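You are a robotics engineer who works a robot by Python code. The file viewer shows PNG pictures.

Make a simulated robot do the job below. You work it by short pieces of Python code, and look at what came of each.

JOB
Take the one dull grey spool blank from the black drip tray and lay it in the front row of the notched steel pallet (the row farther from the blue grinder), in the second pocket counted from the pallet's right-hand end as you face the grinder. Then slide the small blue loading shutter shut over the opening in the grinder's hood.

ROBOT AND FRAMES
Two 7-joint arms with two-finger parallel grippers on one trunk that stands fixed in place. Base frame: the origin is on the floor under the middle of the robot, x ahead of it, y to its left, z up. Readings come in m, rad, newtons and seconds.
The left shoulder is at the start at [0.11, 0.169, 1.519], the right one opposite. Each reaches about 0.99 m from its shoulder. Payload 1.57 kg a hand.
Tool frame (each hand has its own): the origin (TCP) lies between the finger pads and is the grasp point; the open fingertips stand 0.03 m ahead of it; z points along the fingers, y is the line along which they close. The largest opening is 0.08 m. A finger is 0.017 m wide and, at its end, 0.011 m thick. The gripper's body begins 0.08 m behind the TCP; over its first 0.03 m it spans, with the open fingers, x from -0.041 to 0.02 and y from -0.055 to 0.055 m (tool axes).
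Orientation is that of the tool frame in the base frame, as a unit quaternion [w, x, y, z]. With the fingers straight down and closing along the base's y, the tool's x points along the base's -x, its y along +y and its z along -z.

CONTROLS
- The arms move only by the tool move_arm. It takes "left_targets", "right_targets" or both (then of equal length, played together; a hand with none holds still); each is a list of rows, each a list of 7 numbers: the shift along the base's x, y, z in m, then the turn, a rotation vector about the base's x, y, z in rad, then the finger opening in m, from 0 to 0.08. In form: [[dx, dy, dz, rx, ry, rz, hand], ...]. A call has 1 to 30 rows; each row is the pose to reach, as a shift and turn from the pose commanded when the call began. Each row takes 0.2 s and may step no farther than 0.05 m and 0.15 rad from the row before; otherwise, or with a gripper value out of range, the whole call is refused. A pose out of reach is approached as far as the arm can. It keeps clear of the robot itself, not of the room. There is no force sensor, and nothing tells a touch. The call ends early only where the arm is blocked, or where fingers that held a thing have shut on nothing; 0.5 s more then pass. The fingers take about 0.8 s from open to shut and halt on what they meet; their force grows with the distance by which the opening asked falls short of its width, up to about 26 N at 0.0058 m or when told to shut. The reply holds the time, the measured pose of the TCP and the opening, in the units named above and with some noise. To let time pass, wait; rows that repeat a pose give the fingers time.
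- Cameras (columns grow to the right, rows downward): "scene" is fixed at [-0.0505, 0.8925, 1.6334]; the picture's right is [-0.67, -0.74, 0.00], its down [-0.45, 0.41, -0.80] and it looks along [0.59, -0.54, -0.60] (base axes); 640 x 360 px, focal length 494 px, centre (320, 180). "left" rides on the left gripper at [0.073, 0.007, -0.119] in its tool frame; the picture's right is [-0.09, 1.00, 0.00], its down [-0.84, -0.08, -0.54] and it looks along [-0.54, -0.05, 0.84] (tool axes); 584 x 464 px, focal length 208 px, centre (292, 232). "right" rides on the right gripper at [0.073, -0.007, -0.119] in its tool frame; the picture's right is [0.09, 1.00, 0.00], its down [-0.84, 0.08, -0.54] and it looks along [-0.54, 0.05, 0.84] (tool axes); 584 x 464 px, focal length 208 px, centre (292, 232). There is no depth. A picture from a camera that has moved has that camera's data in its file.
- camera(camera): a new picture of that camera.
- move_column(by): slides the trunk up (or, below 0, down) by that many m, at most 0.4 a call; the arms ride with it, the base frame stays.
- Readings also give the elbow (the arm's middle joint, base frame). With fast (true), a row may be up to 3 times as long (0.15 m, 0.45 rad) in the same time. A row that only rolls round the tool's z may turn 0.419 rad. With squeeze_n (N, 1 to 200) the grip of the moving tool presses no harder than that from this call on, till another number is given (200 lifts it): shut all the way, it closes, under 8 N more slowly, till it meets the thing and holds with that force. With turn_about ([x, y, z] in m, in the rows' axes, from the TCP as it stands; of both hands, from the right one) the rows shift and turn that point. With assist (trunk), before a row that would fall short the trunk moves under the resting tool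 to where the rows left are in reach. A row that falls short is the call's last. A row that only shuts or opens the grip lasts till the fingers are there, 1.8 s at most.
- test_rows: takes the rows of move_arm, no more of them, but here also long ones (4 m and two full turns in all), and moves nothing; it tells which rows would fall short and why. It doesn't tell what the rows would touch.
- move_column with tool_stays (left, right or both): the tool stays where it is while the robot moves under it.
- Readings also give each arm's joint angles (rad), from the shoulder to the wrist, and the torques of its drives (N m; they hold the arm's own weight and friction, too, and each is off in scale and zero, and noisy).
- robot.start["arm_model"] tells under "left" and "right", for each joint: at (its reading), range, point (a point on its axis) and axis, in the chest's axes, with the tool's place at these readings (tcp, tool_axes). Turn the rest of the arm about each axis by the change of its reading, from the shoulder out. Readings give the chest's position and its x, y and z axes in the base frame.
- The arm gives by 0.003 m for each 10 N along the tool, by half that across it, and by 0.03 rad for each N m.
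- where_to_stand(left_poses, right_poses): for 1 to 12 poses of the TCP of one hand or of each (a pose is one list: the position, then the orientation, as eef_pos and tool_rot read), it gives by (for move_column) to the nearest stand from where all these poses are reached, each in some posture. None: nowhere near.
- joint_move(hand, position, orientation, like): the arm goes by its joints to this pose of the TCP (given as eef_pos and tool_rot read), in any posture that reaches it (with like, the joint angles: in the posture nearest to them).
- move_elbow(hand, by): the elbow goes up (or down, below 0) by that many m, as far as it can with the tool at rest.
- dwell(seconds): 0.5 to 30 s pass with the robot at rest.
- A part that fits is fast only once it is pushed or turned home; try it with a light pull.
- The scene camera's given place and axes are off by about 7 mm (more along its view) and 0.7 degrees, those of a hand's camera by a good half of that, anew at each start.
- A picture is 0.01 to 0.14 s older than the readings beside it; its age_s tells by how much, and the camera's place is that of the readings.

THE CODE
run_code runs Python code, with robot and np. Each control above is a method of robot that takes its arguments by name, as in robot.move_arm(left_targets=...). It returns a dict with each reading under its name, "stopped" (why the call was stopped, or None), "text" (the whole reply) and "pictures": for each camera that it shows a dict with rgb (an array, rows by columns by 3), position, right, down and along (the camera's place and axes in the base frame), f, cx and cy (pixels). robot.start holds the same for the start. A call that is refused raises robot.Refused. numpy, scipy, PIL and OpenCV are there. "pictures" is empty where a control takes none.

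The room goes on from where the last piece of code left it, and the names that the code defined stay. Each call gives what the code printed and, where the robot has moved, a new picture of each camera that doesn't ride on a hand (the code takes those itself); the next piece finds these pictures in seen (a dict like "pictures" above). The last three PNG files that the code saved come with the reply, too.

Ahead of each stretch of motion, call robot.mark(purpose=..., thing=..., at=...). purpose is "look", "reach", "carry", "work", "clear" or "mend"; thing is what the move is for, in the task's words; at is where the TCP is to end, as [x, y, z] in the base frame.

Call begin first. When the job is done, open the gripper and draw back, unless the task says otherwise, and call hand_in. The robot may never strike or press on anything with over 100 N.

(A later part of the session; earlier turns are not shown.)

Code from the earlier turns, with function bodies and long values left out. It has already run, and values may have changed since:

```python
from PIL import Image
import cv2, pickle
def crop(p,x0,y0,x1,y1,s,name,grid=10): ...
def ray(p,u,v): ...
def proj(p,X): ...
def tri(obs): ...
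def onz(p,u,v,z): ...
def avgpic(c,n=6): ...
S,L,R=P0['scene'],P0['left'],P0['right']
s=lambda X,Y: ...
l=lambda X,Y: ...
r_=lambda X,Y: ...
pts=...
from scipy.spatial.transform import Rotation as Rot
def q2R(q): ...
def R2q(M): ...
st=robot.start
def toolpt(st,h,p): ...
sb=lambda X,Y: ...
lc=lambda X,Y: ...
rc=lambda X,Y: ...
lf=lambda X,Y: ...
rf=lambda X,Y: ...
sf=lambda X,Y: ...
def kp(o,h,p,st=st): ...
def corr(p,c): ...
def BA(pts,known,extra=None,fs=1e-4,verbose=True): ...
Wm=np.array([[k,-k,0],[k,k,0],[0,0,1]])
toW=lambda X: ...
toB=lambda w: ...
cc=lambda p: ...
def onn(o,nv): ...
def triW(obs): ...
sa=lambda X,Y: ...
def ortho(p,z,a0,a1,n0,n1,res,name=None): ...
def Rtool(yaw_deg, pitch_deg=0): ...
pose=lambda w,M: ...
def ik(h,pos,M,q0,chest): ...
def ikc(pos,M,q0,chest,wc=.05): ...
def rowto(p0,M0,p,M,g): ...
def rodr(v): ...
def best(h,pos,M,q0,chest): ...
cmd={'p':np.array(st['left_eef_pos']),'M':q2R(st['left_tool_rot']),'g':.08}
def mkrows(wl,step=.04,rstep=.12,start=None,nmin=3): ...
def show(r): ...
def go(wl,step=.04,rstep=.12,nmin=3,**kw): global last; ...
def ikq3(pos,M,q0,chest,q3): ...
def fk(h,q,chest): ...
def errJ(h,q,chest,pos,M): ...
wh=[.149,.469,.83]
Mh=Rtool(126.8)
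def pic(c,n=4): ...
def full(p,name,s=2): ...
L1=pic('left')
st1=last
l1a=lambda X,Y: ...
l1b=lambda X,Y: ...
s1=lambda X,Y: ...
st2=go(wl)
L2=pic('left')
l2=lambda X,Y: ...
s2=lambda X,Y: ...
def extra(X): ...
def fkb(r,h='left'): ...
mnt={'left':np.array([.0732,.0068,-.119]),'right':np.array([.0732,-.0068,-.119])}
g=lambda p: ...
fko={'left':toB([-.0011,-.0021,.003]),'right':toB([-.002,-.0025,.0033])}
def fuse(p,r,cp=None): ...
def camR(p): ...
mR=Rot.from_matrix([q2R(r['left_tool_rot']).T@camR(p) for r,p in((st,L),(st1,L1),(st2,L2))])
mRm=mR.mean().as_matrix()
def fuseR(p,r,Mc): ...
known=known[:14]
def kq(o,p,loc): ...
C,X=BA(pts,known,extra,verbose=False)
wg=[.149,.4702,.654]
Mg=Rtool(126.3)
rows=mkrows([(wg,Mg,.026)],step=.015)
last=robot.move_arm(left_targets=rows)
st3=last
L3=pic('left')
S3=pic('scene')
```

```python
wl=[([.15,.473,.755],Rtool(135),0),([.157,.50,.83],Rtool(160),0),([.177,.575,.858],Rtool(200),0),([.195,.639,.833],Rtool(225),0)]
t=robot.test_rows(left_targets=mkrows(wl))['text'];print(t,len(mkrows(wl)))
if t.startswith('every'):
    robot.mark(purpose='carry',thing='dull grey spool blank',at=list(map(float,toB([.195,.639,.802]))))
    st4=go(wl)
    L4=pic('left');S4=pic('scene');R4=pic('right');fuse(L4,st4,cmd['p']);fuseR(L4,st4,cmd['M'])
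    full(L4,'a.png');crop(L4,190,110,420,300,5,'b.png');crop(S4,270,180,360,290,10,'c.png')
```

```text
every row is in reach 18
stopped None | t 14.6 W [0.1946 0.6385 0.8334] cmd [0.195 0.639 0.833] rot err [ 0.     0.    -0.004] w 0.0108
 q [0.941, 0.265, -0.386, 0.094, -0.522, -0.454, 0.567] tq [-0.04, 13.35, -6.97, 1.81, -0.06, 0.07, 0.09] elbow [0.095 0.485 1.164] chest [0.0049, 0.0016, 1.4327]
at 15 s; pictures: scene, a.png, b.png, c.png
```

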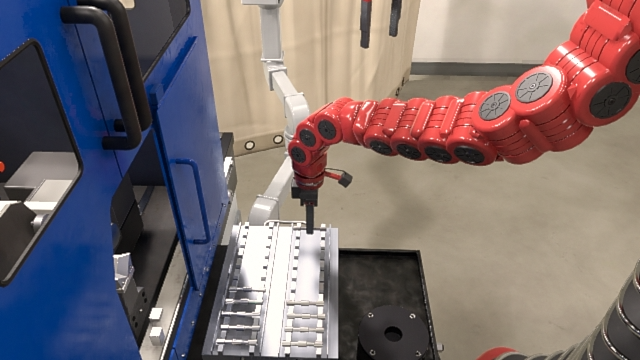

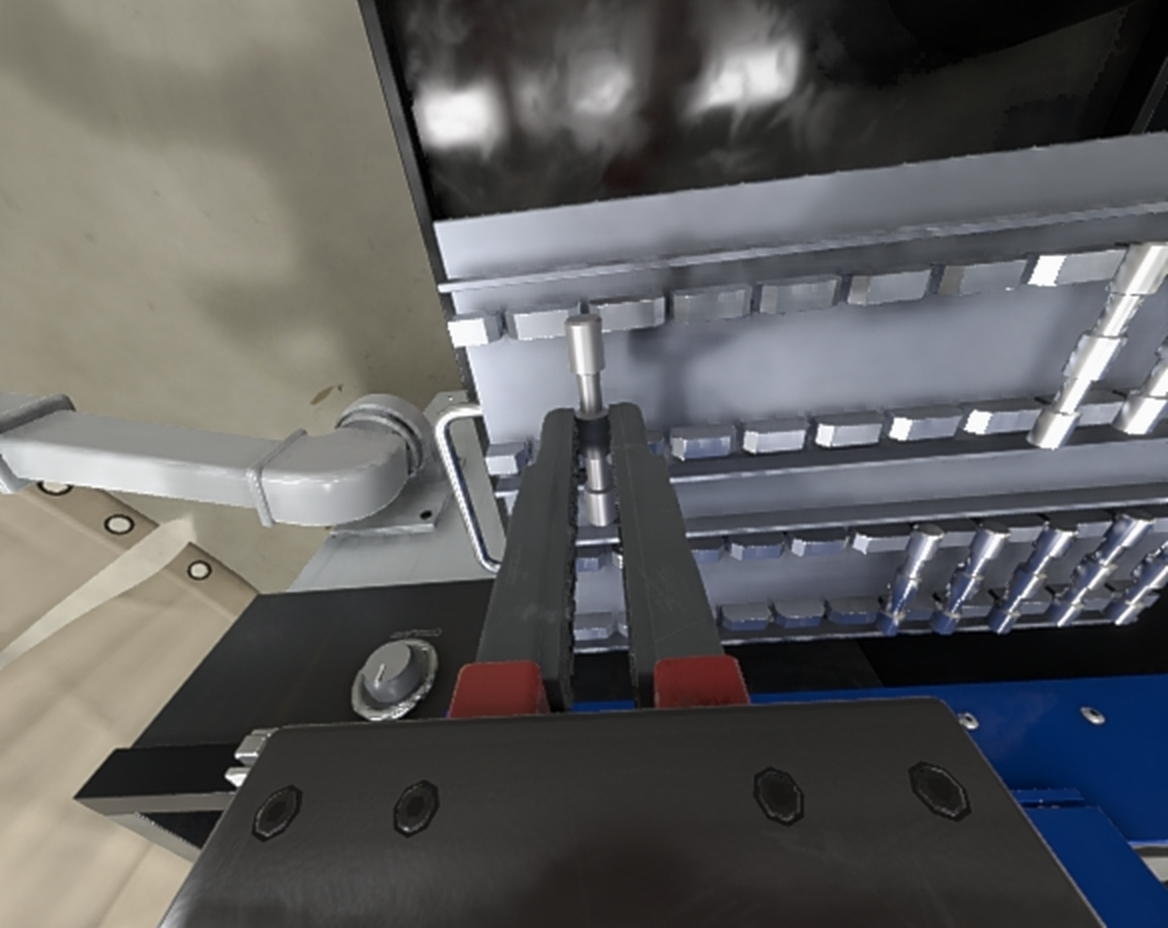

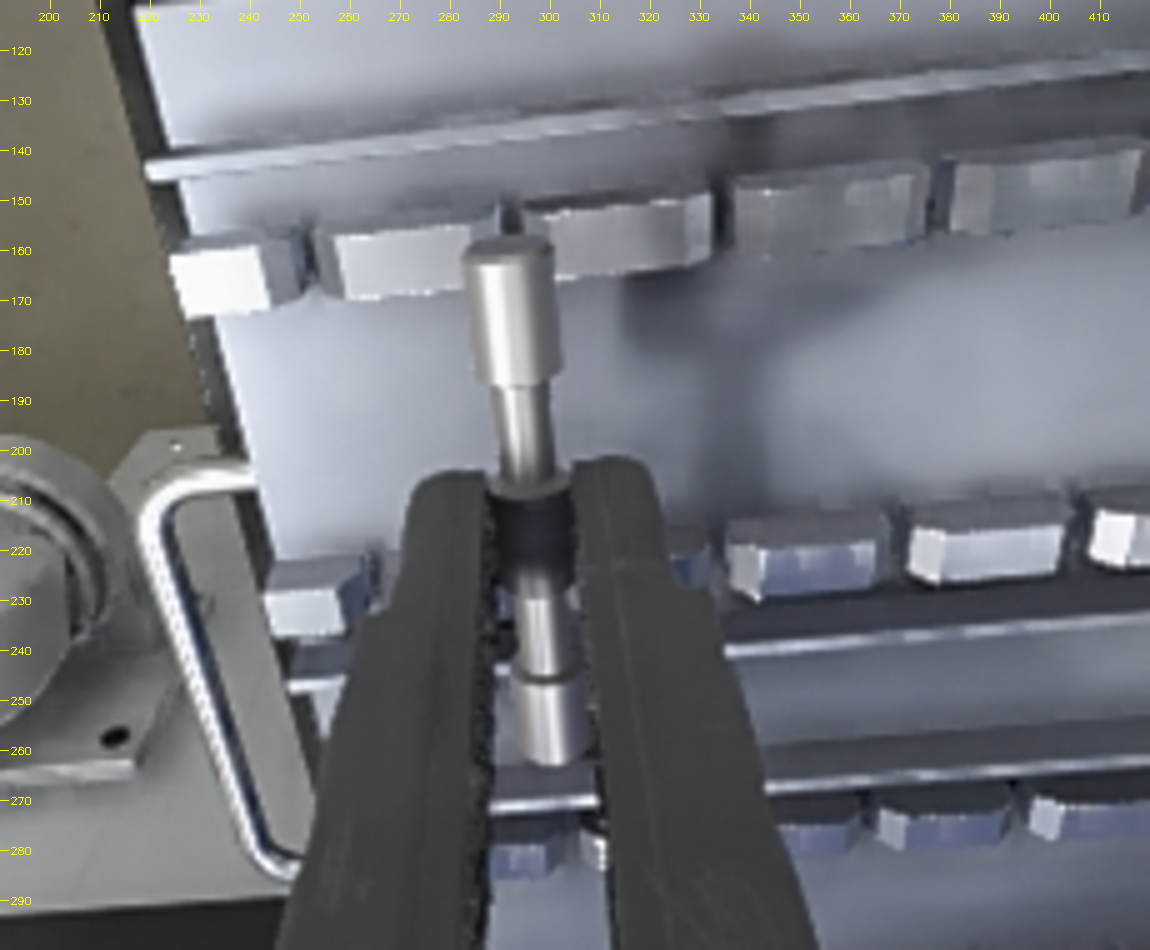

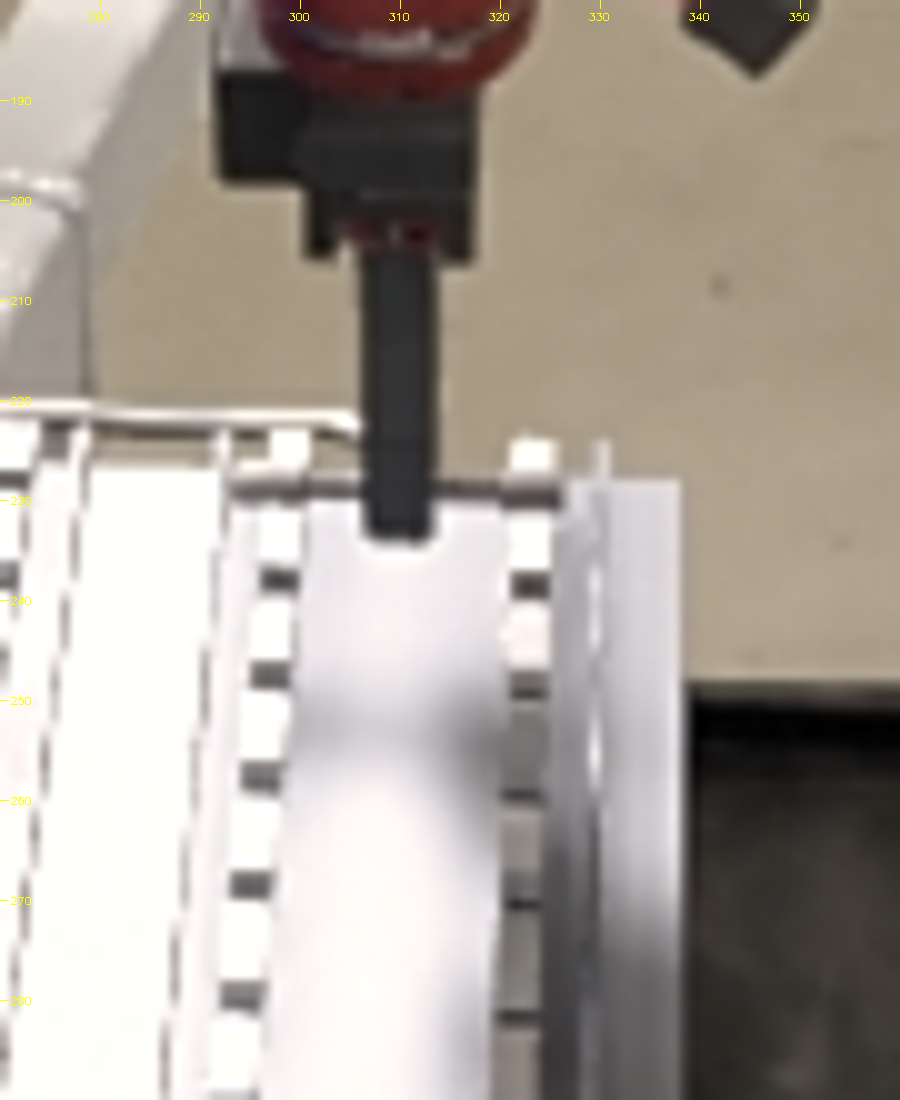

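```python
l4=lambda X,Y:(L4,190+X/5,110+Y/5);l4f=lambda X,Y:(L4,X/2,Y/2)
pts['pal FR'].append(l4(134,7));pts['tooth F0'].append(l4(221,287));pts['tooth F0in'].append(l4(307,613))
pts['sp4 in'].append(l4f(1045,439));pts['sp4 out'].append(l4f(1151,245));pts['hole2'].append(l4(116,738))
pts['fence end']=[l4(148,172),l1b(218,1203),(S4,270+60.4,180+44)]
pts['scr4'].append(l4f(968,720));pts['scr3'].append(l4f(1092,716))
C,X=BA(pts,known,extra,verbose=False);print(C)
for n in ['blank_far','blank_near','pal FR','tooth F0','tooth F0in','sp4 out','sp4 in','fence end','hole2','scr3','scr4']: print(n,toW(X[n]).round(4),[list((proj(cc(p),X[n])-[u,v]).round(1)) for p,u,v in pts[n]])
zt=X['tooth F0'][2]
ortho(L4,zt,.08,.27,.56,.71,.00018,'a.png');crop(L4,470,90,584,240,8,'b.png')
for o in (l4(508,250),l4(552,748)):
    Xb=onz(cc(L4),o[1],o[2],L4['tcp'][2]-(.654-X['blank_far'][2]));print('held end',toW(Xb).round(4))
print(toW(L4['tcp']))
```

```text
{'scene': array([ 0.00134535,  0.00501739, -0.00806162, -0.01285483,  0.01553157,  0.00506606, -0.00000008]), 'left': array([-0.00248837, -0.00371349,  0.00966704,  0.00269124, -0.00968634,  0.00466083,  0.00000286]), 'right': array([ 0.00159763, -0.001038  ,  0.00364114, -0.00227954, -0.00017194, -0.00183391,  0.00000077])}
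blank_far [0.1879 0.4636 0.6314] [[0.1, 0.1], [0.4, 0.1], [0.1, -0.2], [-0.7, 0.1], [0.3, 0.1]]
blank_near [0.1093 0.4759 0.6315] [[-0.5, -0.2], [0.4, 1.3], [-0.5, -0.1], [-0.4, -0.3], [-0.2, -0.1]]
pal FR [0.248  0.5697 0.7622] [[0.3, -0.0], [-1.0, 0.2], [0.3, 1.0], [0.3, -0.0]]
tooth F0 [0.2407 0.6079 0.777 ] [[0.2, -0.3], [0.1, 0.4], [-0.6, 1.3], [0.1, 0.1], [0.5, -0.4]]
tooth F0in [0.2407 0.6696 0.7769] [[0.2, -0.1], [0.1, 0.4], [0.6, -0.4], [-0.0, -0.2], [-0.3, 0.0]]
sp4 out [-0.0038  0.6018  0.7775] [[-0.4, 0.6], [-1.0, 1.8], [0.3, 0.3], [0.3, -0.1]]
sp4 in [-0.0045  0.6798  0.778 ] [[0.3, 0.1], [-0.4, -0.1], [0.1, -0.6], [-0.1, 0.5]]
fence end [0.2476 0.5905 0.777 ] [[0.1, 0.1], [-0.2, 0.1], [-0.1, -0.4]]
hole2 [0.4265 0.8844 0.534 ] [[-0.0, 0.2], [-0.0, -0.2], [0.0, 0.0]]
scr3 [-0.0172  0.8569  0.8107] [[0.5, 0.5], [0.1, -0.9], [0.8, -1.0], [-59.0, 0.8]]
scr4 [0.0516 0.8555 0.8105] [[0.1, -2.4], [0.9, -1.9], [-55.4, 0.7]]
held end [0.1946 0.5991 0.8103]
held end [0.1957 0.6789 0.8103]
[0.19456215 0.63897064 0.83283163]
at 15 s; pictures: a.png, b.png
```

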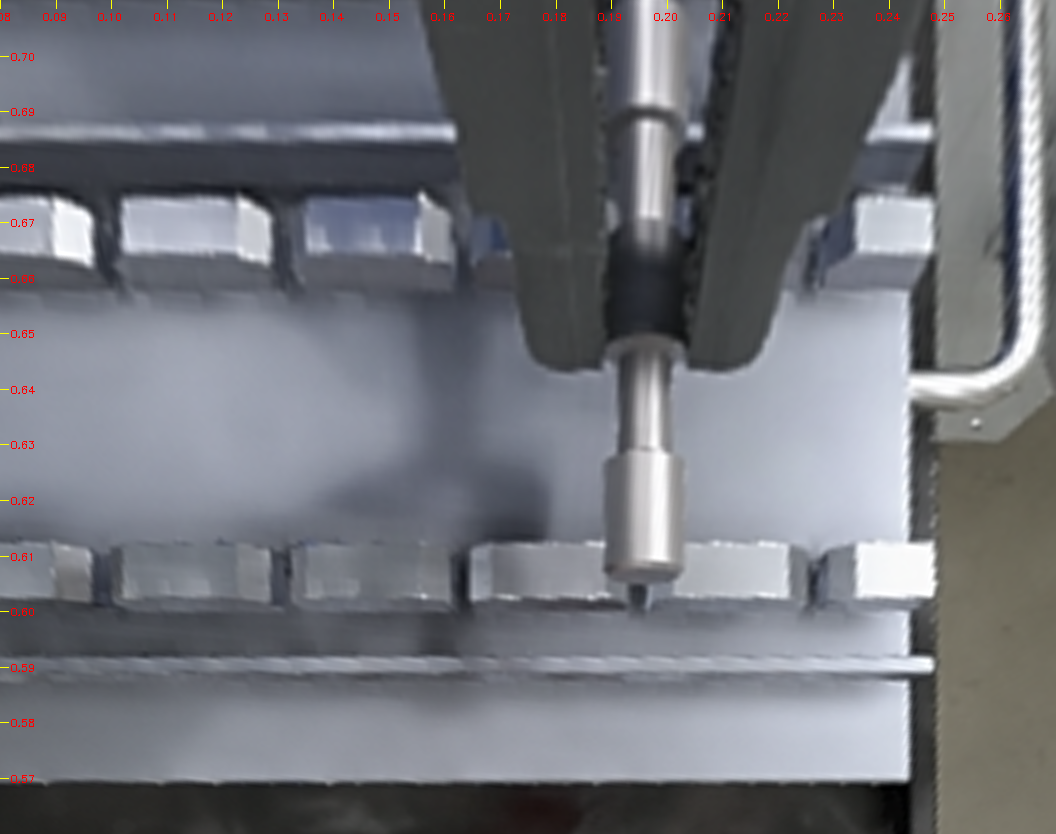

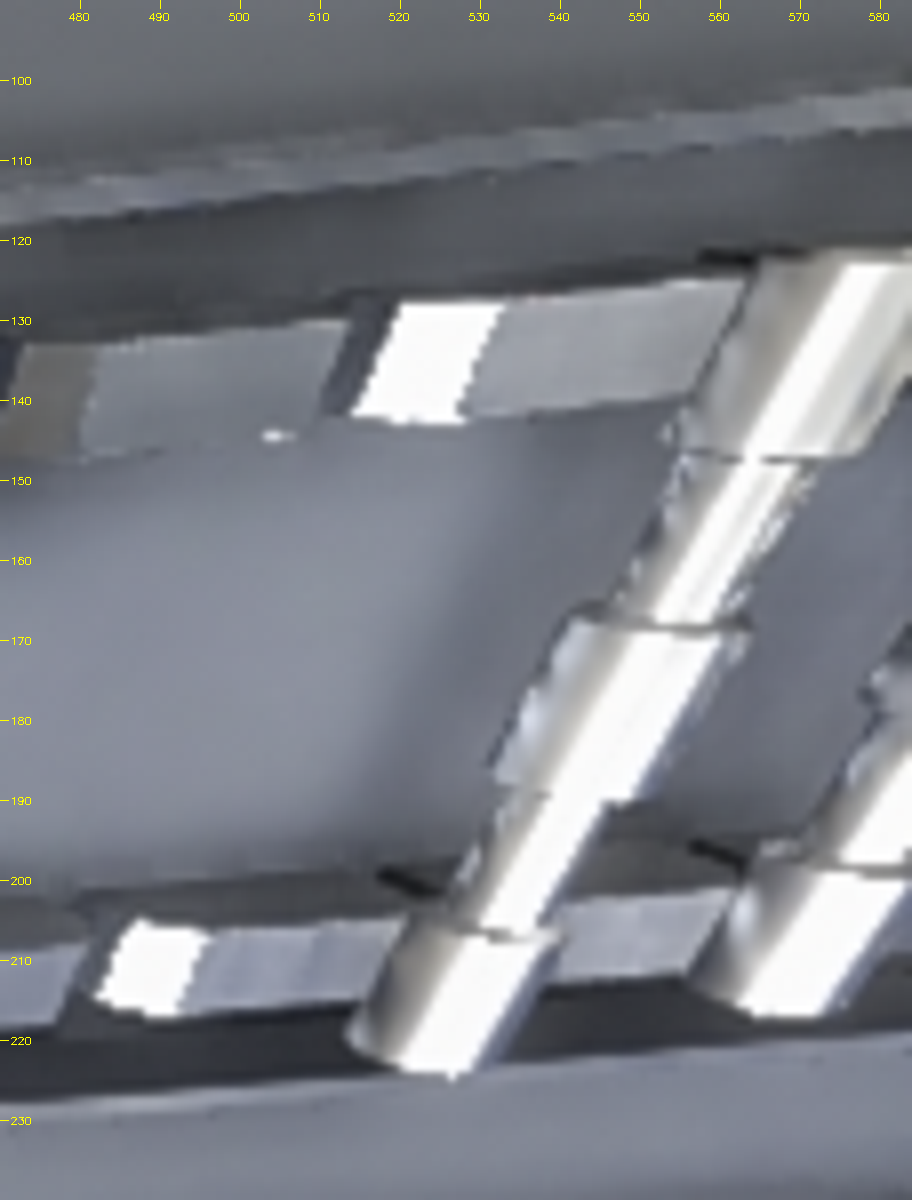

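```python
pts['scr4'].pop();pts['scr3'].pop();pts['scr3'].append(l4f(968,720));pts['scr2'].append(l4f(1092,716))
C,X=BA(pts,known,extra,verbose=False);print(C)
for n in ['blank_far','blank_near','pal FR','tooth F0','tooth F0in','sp4 out','sp4 in','fence end','hole2','scr2','scr3','scr4']: print(n,toW(X[n]).round(4),[list((proj(cc(p),X[n])-[u,v]).round(1)) for p,u,v in pts[n]])
zt=X['tooth F0'][2]
ortho(L4,zt,.08,.27,.56,.71,.00018,'a.png')
for o in (l4(508,250),l4(552,748)):
    Xb=onz(cc(L4),o[1],o[2],L4['tcp'][2]-(.654-X['blank_far'][2]));print('held end',toW(Xb).round(4))
```

```text
{'scene': array([ 0.00219293,  0.00127383, -0.00620677, -0.01599786,  0.01481187,  0.00564158, -0.00000067]), 'left': array([-0.0021098 , -0.00412981,  0.01010119,  0.00099538, -0.00996481,  0.00304903,  0.00000272]), 'right': array([ 0.00177133, -0.00126997,  0.00349028, -0.00348295, -0.00126018, -0.00164917,  0.00000112])}
blank_far [0.1888 0.4638 0.6301] [[0.1, 0.2], [0.5, -0.1], [-0.1, -0.2], [-0.5, 0.1], [0.4, 0.2]]
blank_near [0.1097 0.476  0.6302] [[-0.5, 0.0], [0.5, 1.0], [-0.5, -0.2], [-0.3, -0.3], [-0.2, 0.1]]
pal FR [0.248  0.57   0.7617] [[0.3, 0.1], [-0.8, -0.2], [0.5, 0.9], [0.1, 0.0]]
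tooth F0 [0.2407 0.6082 0.7764] [[0.1, -0.1], [0.2, 0.0], [-0.4, 1.1], [0.1, 0.1], [0.3, -0.3]]
tooth F0in [0.2407 0.67   0.7762] [[0.1, 0.1], [0.3, 0.1], [0.8, -0.5], [0.0, -0.2], [-0.6, 0.0]]
sp4 out [-0.003   0.6016  0.7777] [[-0.2, 0.6], [-1.1, 1.5], [0.3, 0.1], [0.3, -0.0]]
sp4 in [-0.0037  0.6795  0.7782] [[0.5, 0.1], [-0.4, -0.4], [0.2, -0.9], [-0.3, 0.8]]
fence end [0.2473 0.5907 0.7768] [[0.1, 0.1], [-0.1, 0.0], [-0.1, -0.3]]
hole2 [0.4274 0.886  0.5327] [[0.1, 0.2], [0.1, -0.2], [-0.1, -0.1]]
scr2 [-0.0844  0.8581  0.8113] [[-0.1, -0.3], [0.2, -0.3], [0.2, -0.0], [-0.3, -0.3]]
scr3 [-0.0147  0.8583  0.8108] [[0.0, -0.1], [-0.2, 0.4], [0.2, -0.2], [0.1, 0.0]]
scr4 [0.0556 0.8591 0.811 ] [[-0.1, 0.1], [0.1, -0.1]]
held end [0.1943 0.5995 0.8089]
held end [0.1954 0.6798 0.8089]
at 15 s; pictures: a.png
```

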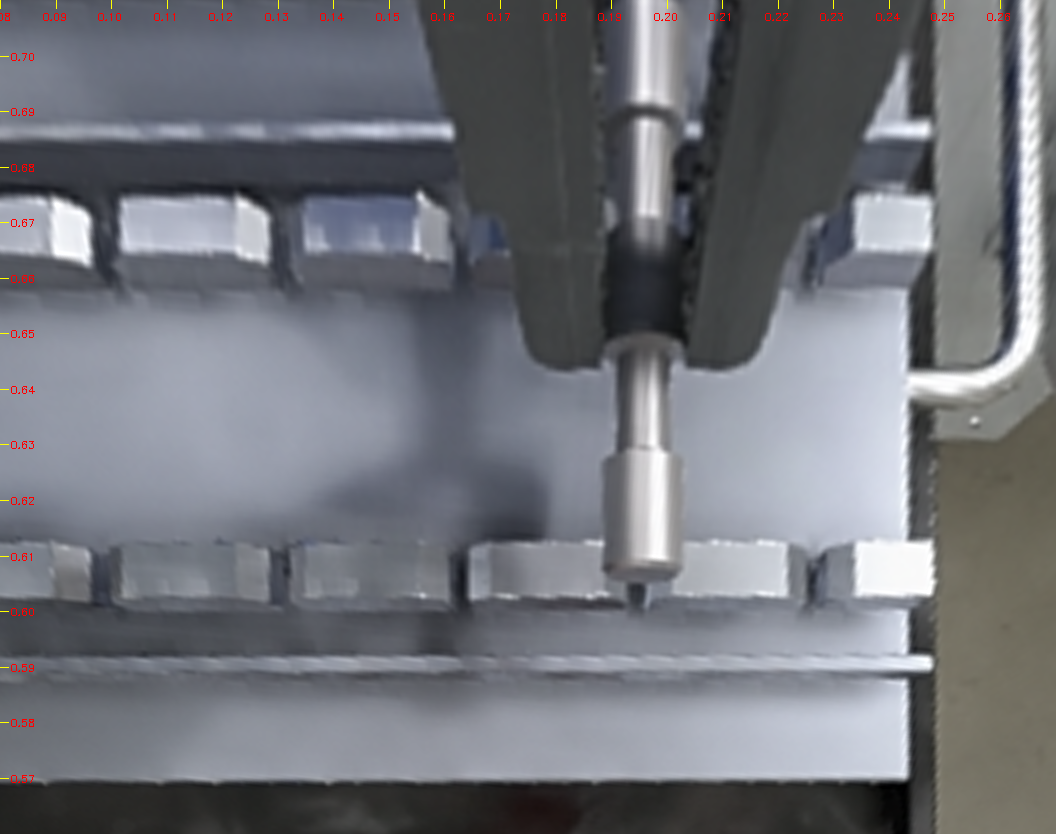

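```python
wp_=[.1949,.6383,.8028]
robot.mark(purpose='carry',thing='dull grey spool blank',at=list(map(float,toB(wp_))))
st5=go([(wp_,Rtool(225.5),0)],step=.012)
L5=pic('left');S5=pic('scene');fuse(L5,st5,cmd['p']);fuseR(L5,st5,cmd['M'])
crop(L5,190,110,420,300,5,'b.png');crop(S5,270,180,360,290,10,'c.png');ortho(L5,zt,.12,.27,.57,.71,.00018,'a.png');
```

```text
stopped None | t 16.8 W [0.1949 0.6391 0.803 ] cmd [0.1949 0.6383 0.8028] rot err [-0.001  0.002 -0.006] w 0.0108
 q [0.798, 0.309, -0.291, 0.031, -0.367, -0.387, 0.627] tq [-0.37, 7.98, -4.95, -1.7, 0.21, -0.9, 0.18] elbow [0.096 0.502 1.16 ] chest [0.0045, 0.0017, 1.4327]
at 17 s; pictures: scene, b.png, c.png, a.png
```

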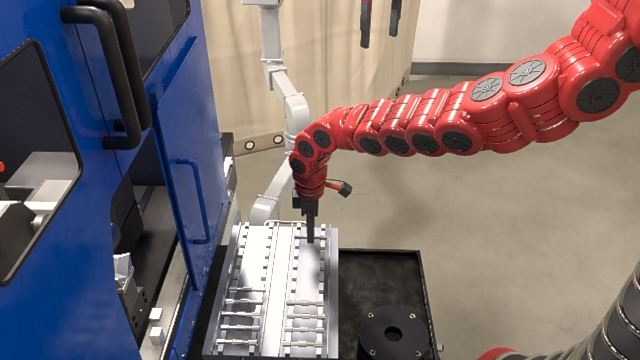

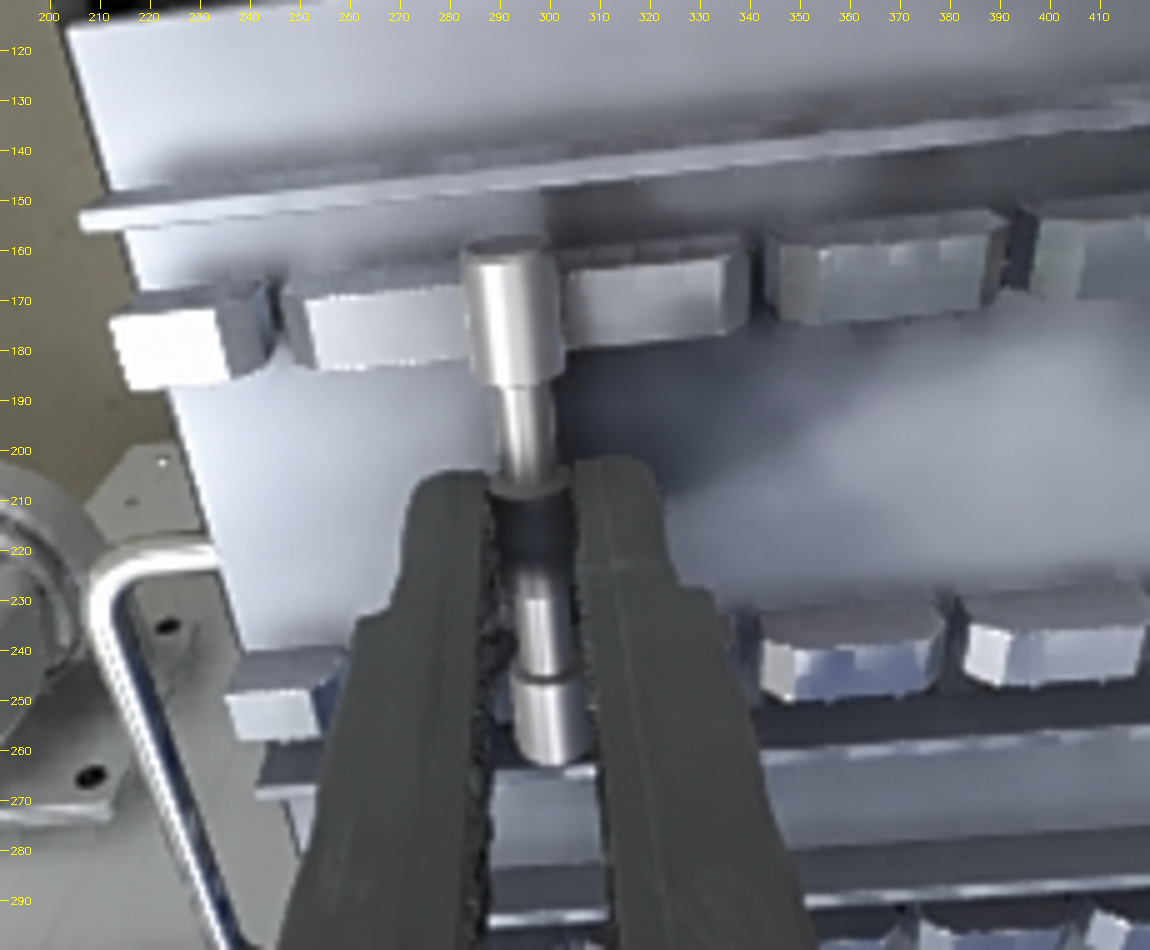

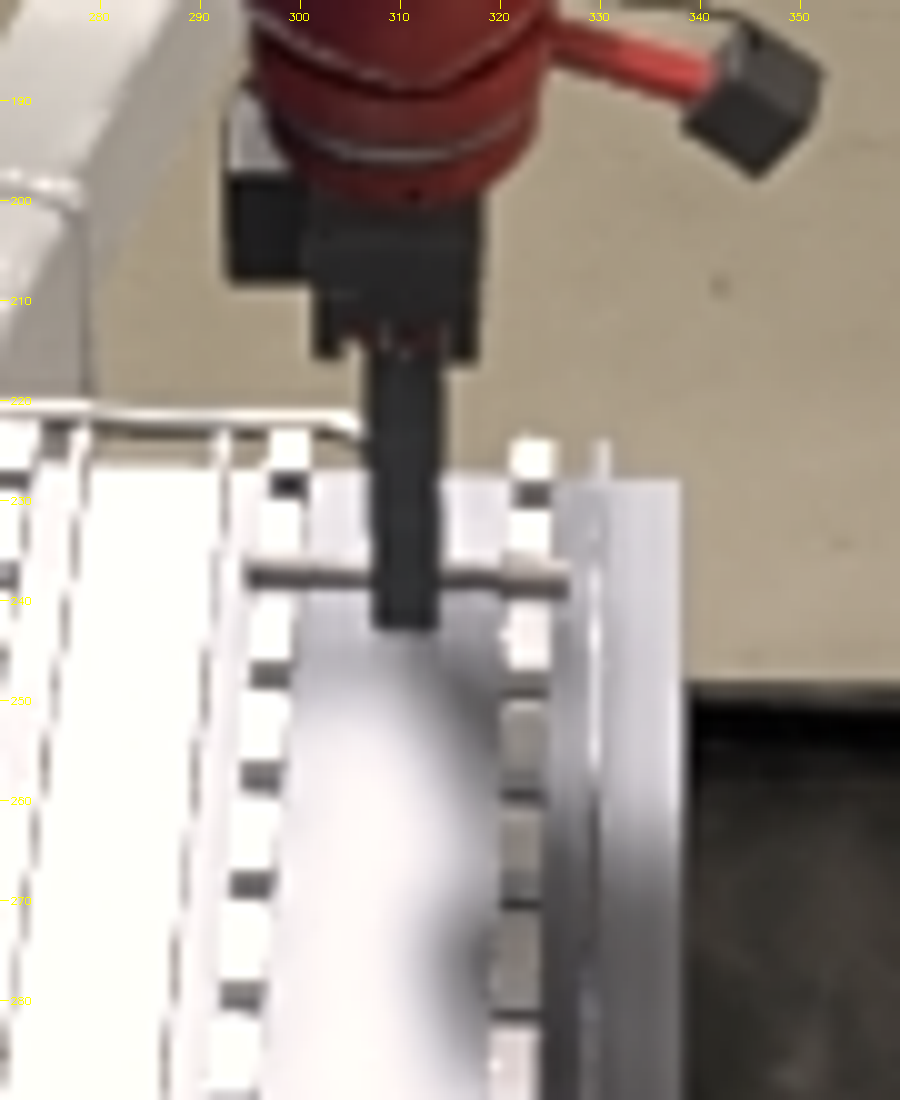

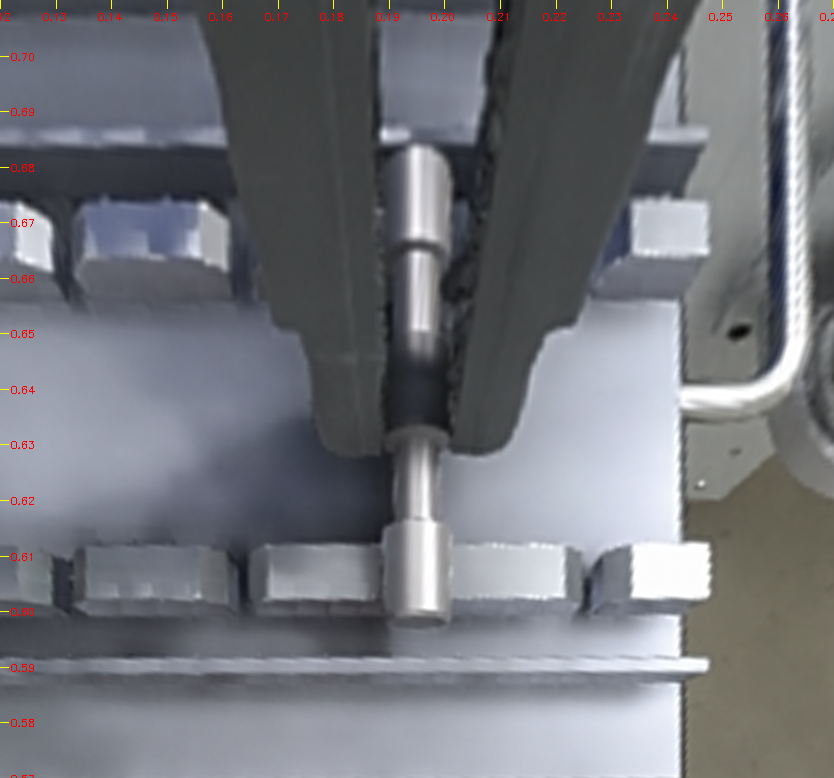

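```python
print('handle foot low',triW([sb(518,508),lc(375,574),rc(903,358)]))
print('handle corner low',triW([sb(594,508),lc(325,497),rc(897,303)]))
wl=[([.192,.639,.86],Rtool(225.3,2),.03),([.10,.675,.985],Rtool(225,30),.04),([-.009,.745,1.07],Rtool(225,58),.045)]
rows=mkrows(wl)+[rowto(cmd['p'],cmd['M'],toB(w),Rtool(225,58),.03) for w in([-.009,.808,1.05],[-.1,.808,1.05],[-.2,.808,1.05],[-.3,.808,1.05],[-.28,.72,1.08])]
t=robot.test_rows(left_targets=rows)['text'];print(t)
if t.startswith('every'):
    robot.mark(purpose='clear',thing='dull grey spool blank',at=list(map(float,toB(wp_))))
    last=robot.move_arm(left_targets=[[0,0,0,0,0,0,.028]]);cmd['g']=.028;show(last)
    L6=pic('left',1);crop(L6,190,110,420,300,5,'b.png')
    robot.mark(purpose='reach',thing='small blue loading shutter',at=list(map(float,toB([-.009,.808,1.05]))))
    st7=go(wl)
    L7=pic('left');S7=pic('scene');R7=pic('right');fuse(L7,st7,cmd['p']);fuseR(L7,st7,cmd['M'])
    full(L7,'a.png');crop(S7,140,120,360,300,5,'c.png')
```

```text
handle foot low (array([-0.0091,  0.8511,  0.9607]), [array([0.1, 0.2]), array([-0.6, -0.2]), array([0.4, 0.5])])
handle corner low (array([-0.009 ,  0.8215,  0.962 ]), [array([0.2, 0.1]), array([-0.1,  0.9]), array([ 0.5, -0.4])])
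every row is in reach
stopped None | t 18.0 W [0.1947 0.6373 0.8026] cmd [0.1949 0.6383 0.8028] rot err [-0.002  0.006  0.003] w 0.0277
 q [0.801, 0.305, -0.293, 0.037, -0.372, -0.391, 0.632] tq [0.32, 14.59, -5.01, 2.2, 0.01, 0.08, 0.07] elbow [0.098 0.5   1.159] chest [0.0049, 0.0016, 1.4327]
stopped None | t 21.7 W [-0.0091  0.7446  1.0706] cmd [-0.009  0.745  1.07 ] rot err [-0.     0.002  0.001] w 0.0445
 q [0.848, 0.033, -0.476, 0.541, -0.546, -0.375, -0.593] tq [0.13, 10.51, -3.5, 2.05, 0.76, 0.64, 0.13] elbow [0.08  0.365 1.15 ] chest [0.004, 0.0005, 1.4331]
at 22 s; pictures: scene, b.png, a.png, c.png
```

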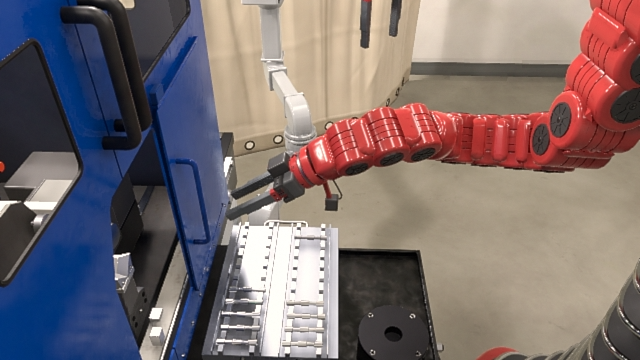

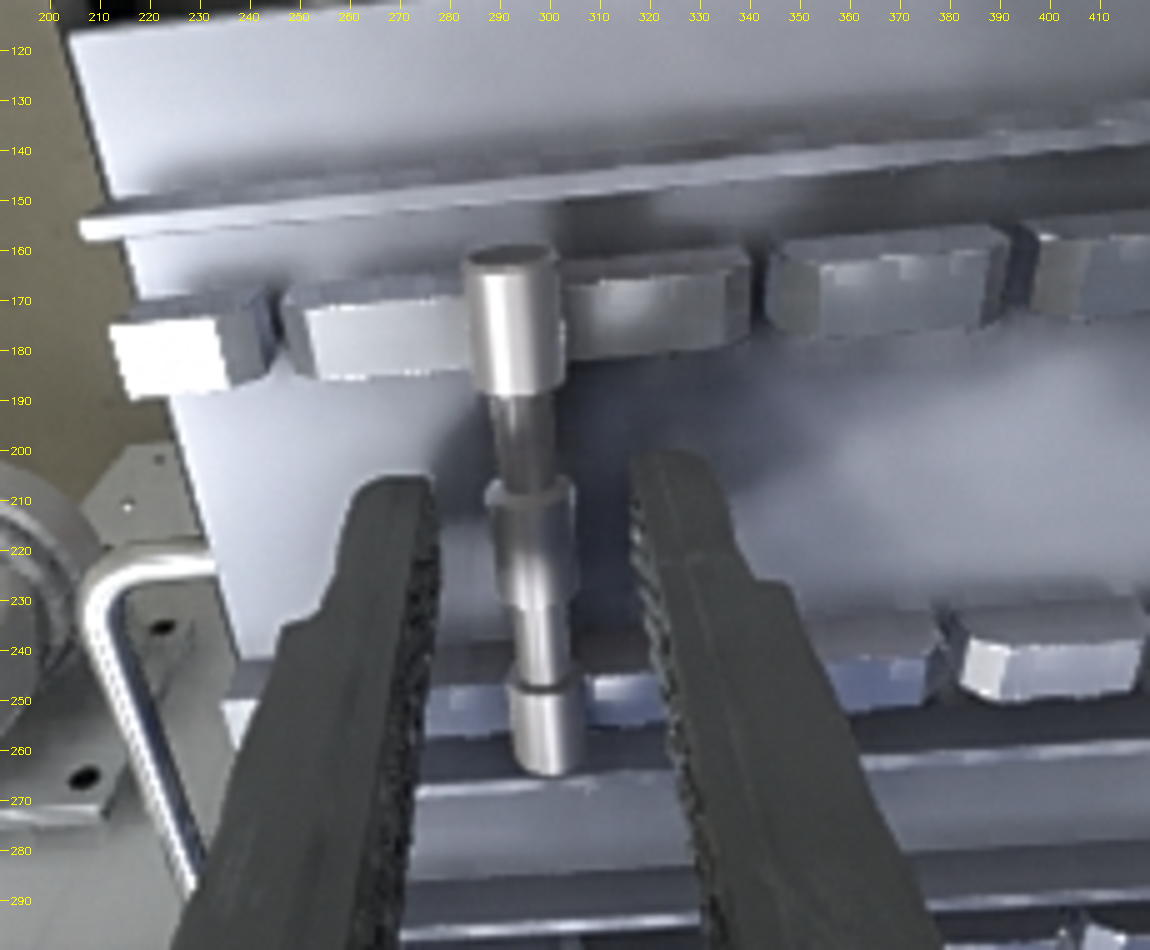

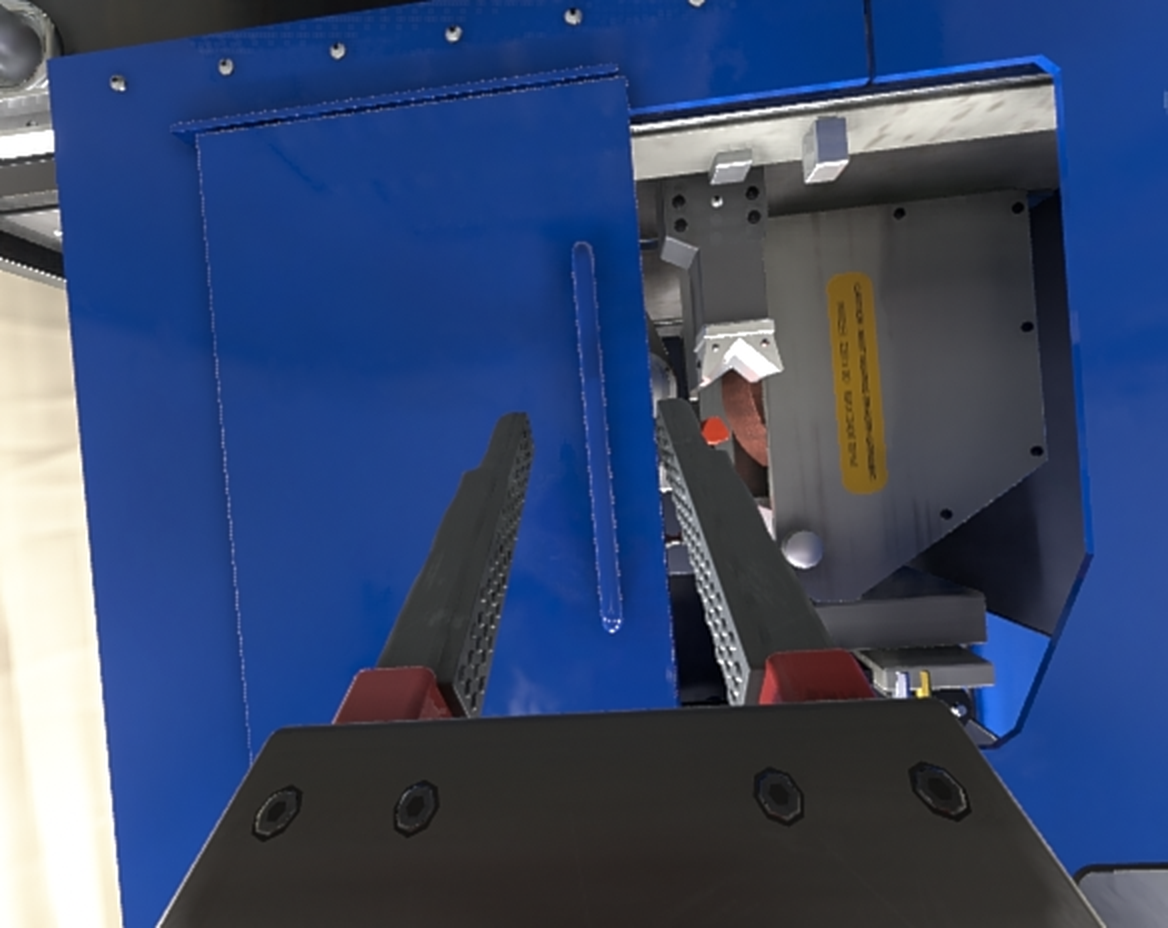

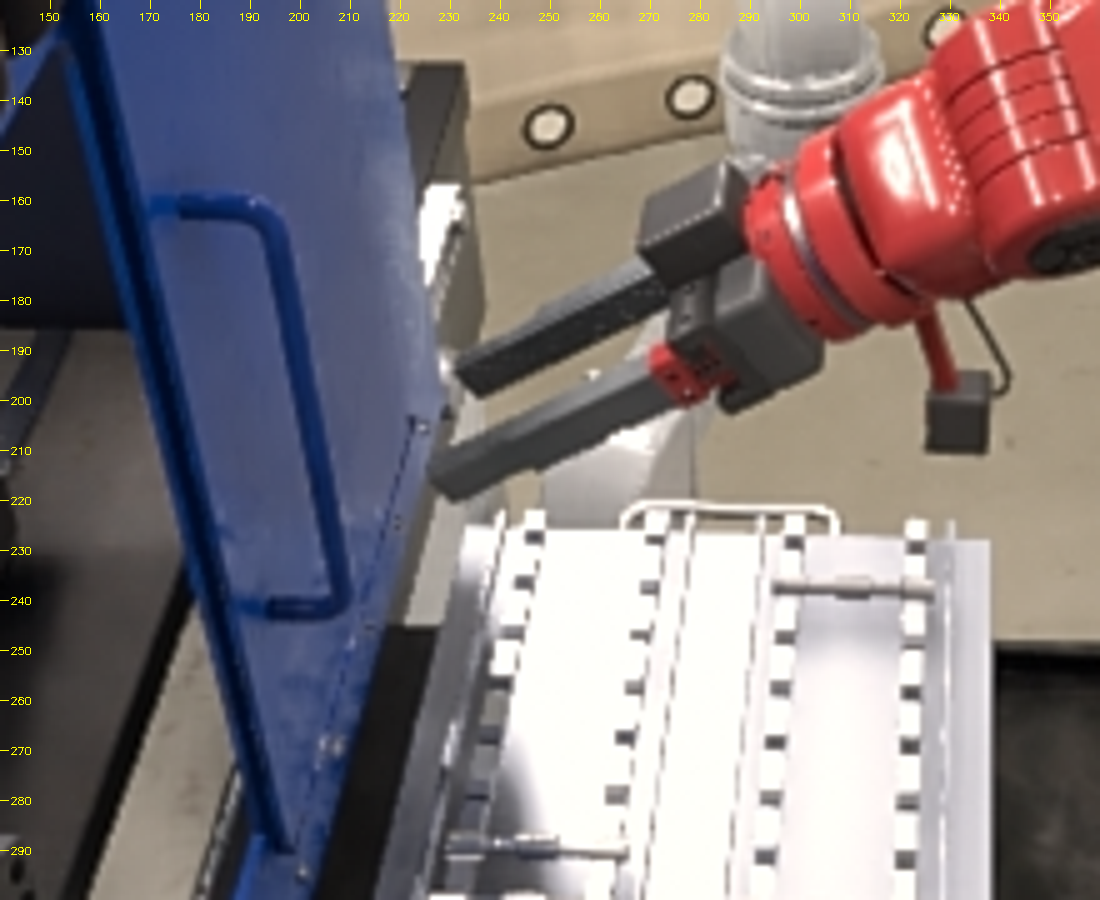

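```python
l7=lambda X,Y:(L7,X/2,Y/2); s7=lambda X,Y:(S7,140+X/5,120+Y/5)
for nm,o in dict(scr7=l7(118,82),scr6=l7(225,66),scr5=l7(337,50),scr4=l7(453,33),scr3=l7(573,16)).items(): print(nm,triW(pts[nm]+[o]))
for nm,o,n in (('open BR',l7(632,111),.86),('open BL',l7(1058,70),.86),('open L',l7(1092,553),.86),('open TL',l7(1022,732),.86),('seam',l7(870,76),.86),('sh BL',l7(626,78),.84),('sh BR',l7(196,135),.84),('sh L',l7(676,690),.84),('sh R',l7(248,740),.84),('rail R',l7(172,127),.85),('rail L',l7(617,65),.85),('h low',l7(582,250),.818),('h top',l7(612,622),.818)): print(nm,onn(o,n).round(4))
print('sh BL',triW([l7(626,78),s7(293,850)]))
def ona(o,av):
    p,u,v=o;o_,d=ray(cc(p),u,v);o_=toW(o_);d=toW(d);return o_+d*(av-o_[0])/d[0]
for o in (s7(278,260),s7(305,400),s7(337,570),s7(180,207),s7(270,607)): print(ona(o,-.009).round(4))
def wall(p,n,a0,a1,z0,z1,res,name):
    A,Z=np.meshgrid(np.arange(a0,a1,res),np.arange(z1,z0,-res))
    Wp=np.stack([A,np.full_like(A,n),Z],-1).reshape(-1,3)@Wm
    uv=proj(cc(p),Wp).reshape(A.shape+(2,)).astype(np.float32)-.5
    im=cv2.remap(p['rgb'],uv[...,0],uv[...,1],cv2.INTER_CUBIC);g=.04
    for a in np.arange(np.ceil(a0/g)*g,a1,g):
        x=int(round((a-a0)/res));cv2.line(im,(x,0),(x,8),(255,255,0));cv2.putText(im,'%.2f'%a,(x-14,20),0,.35,(255,255,0))
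    for z in np.arange(np.ceil(z0/g)*g,z1,g):
        y=int(round((z1-z)/res));cv2.line(im,(0,y),(8,y),(255,255,0));cv2.putText(im,'%.2f'%z,(10,y+4),0,.35,(255,255,0))
    Image.fromarray(im).save(name)
wall(L7,.85,-.38,.32,.78,1.3,.0006,'a.png')
```

```text
scr7 (array([0.269 , 0.8578, 0.8116]), [array([ 0.2, -0.4]), array([-0.4, -0. ]), array([0.6, 1.2])])
scr6 (array([0.1991, 0.8587, 0.8103]), [array([-0.2, -0.4]), array([-0.2,  0.2]), array([1.1, 1.1])])
scr5 (array([0.128 , 0.8583, 0.8112]), [array([-0.1, -0. ]), array([-0.3, -0.2]), array([0.9, 1.4])])
scr4 (array([0.0564, 0.858 , 0.8116]), [array([-0.5,  0.1]), array([-0.2, -0.1]), array([1.2, 1.5])])
scr3 (array([-0.0145,  0.8581,  0.8107]), [array([ 0.1, -0.1]), array([-0.4,  0.5]), array([ 0. , -0.2]), array([-0.1, -0.2]), array([0.9, 0.6])])
open BR [-0.043   0.86    0.8669]
open BL [-0.2752  0.86    0.8749]
open L [-0.275   0.86    1.1408]
open TL [-0.2316  0.86    1.2389]
seam [-0.1766  0.86    0.8648]
sh BL [-0.0388  0.84    0.8655]
sh BR [0.2049 0.84   0.8647]
sh L [-0.0392  0.84    1.1943]
sh R [0.2063 0.84   1.2111]
rail R [0.2291 0.85   0.8491]
rail L [-0.0356  0.85    0.8487]
h low [-0.0085  0.818   0.9646]
h top [-0.0082  0.818   1.1468]
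sh BL (array([-0.0399,  0.85  ,  0.8567]), [array([-0.1,  0.2]), array([0. , 0.1])])
[-0.009   0.8221  1.1285]
[-0.009   0.8219  1.0662]
[-0.009   0.8219  0.9824]
[-0.009   0.8518  1.1499]
[-0.009   0.8504  0.9618]
at 22 s; pictures: a.png
```

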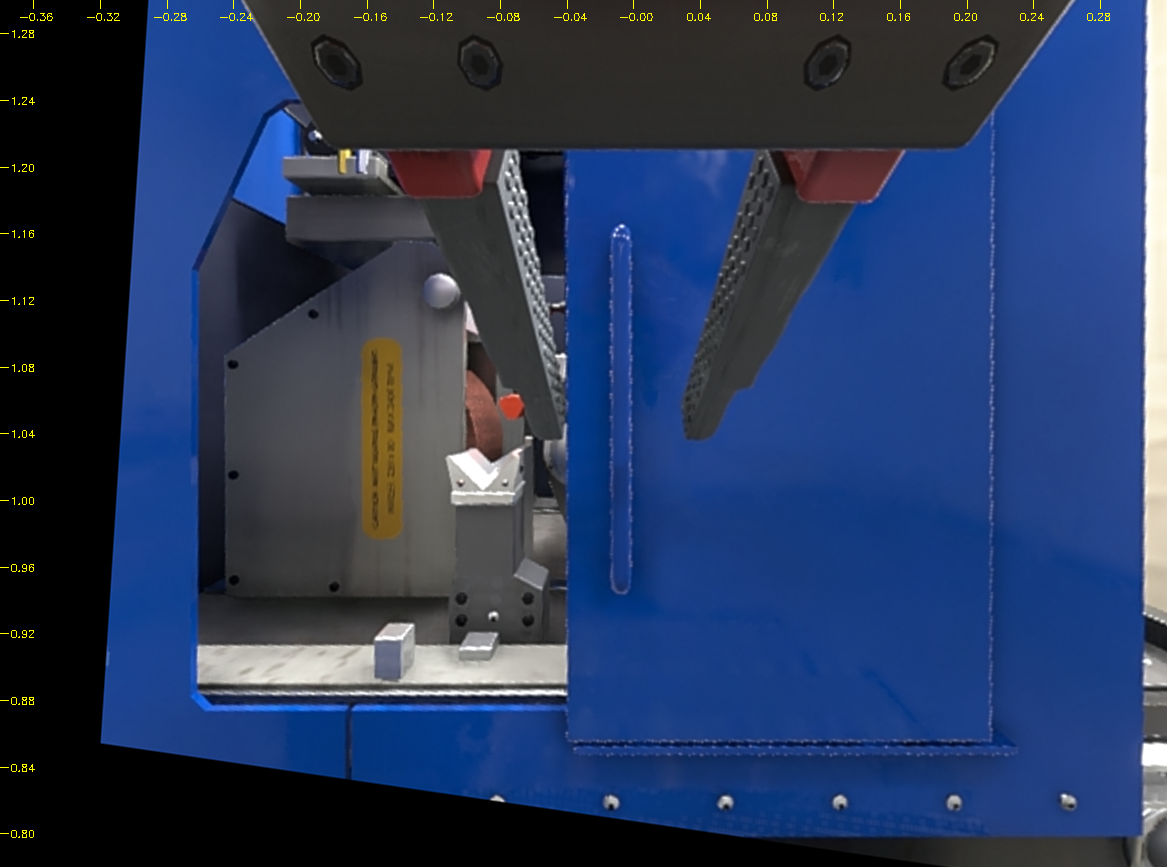

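```python
Ms=Rtool(225,58);wg2=[-.0087,.811,1.055]
robot.mark(purpose='reach',thing='small blue loading shutter',at=list(map(float,toB(wg2))))
rows=mkrows([(wg2,Ms,.03)],step=.025);rows.append(rows[-1][:6]+[0.0])
last=robot.move_arm(left_targets=rows);cmd.update(p=toB(wg2),M=Ms,g=0.);show(last);st8=last
L8=pic('left');S8=pic('scene');fuse(L8,st8,cmd['p']);fuseR(L8,st8,cmd['M'])
full(L8,'a.png');crop(S8,140,120,360,300,5,'c.png')
print(robot.test_rows(left_targets=mkrows([([-.27,.811,1.055],Ms,0)],step=.02))['text'])
```

```text
stopped None | t 23.6 W [-0.0078  0.8114  1.055 ] cmd [-0.0087  0.811   1.055 ] rot err [-0.001  0.001  0.003] w 0.0098
 q [1.08, 0.082, -0.468, 0.426, -0.545, -0.321, -0.473] tq [-0.57, 11.46, -5.48, 2.22, 0.41, 1.01, 0.04] elbow [0.055 0.415 1.15 ] chest [0.004, 0.0008, 1.4339]
every row is in reach
at 24 s; pictures: scene, a.png, c.png
```

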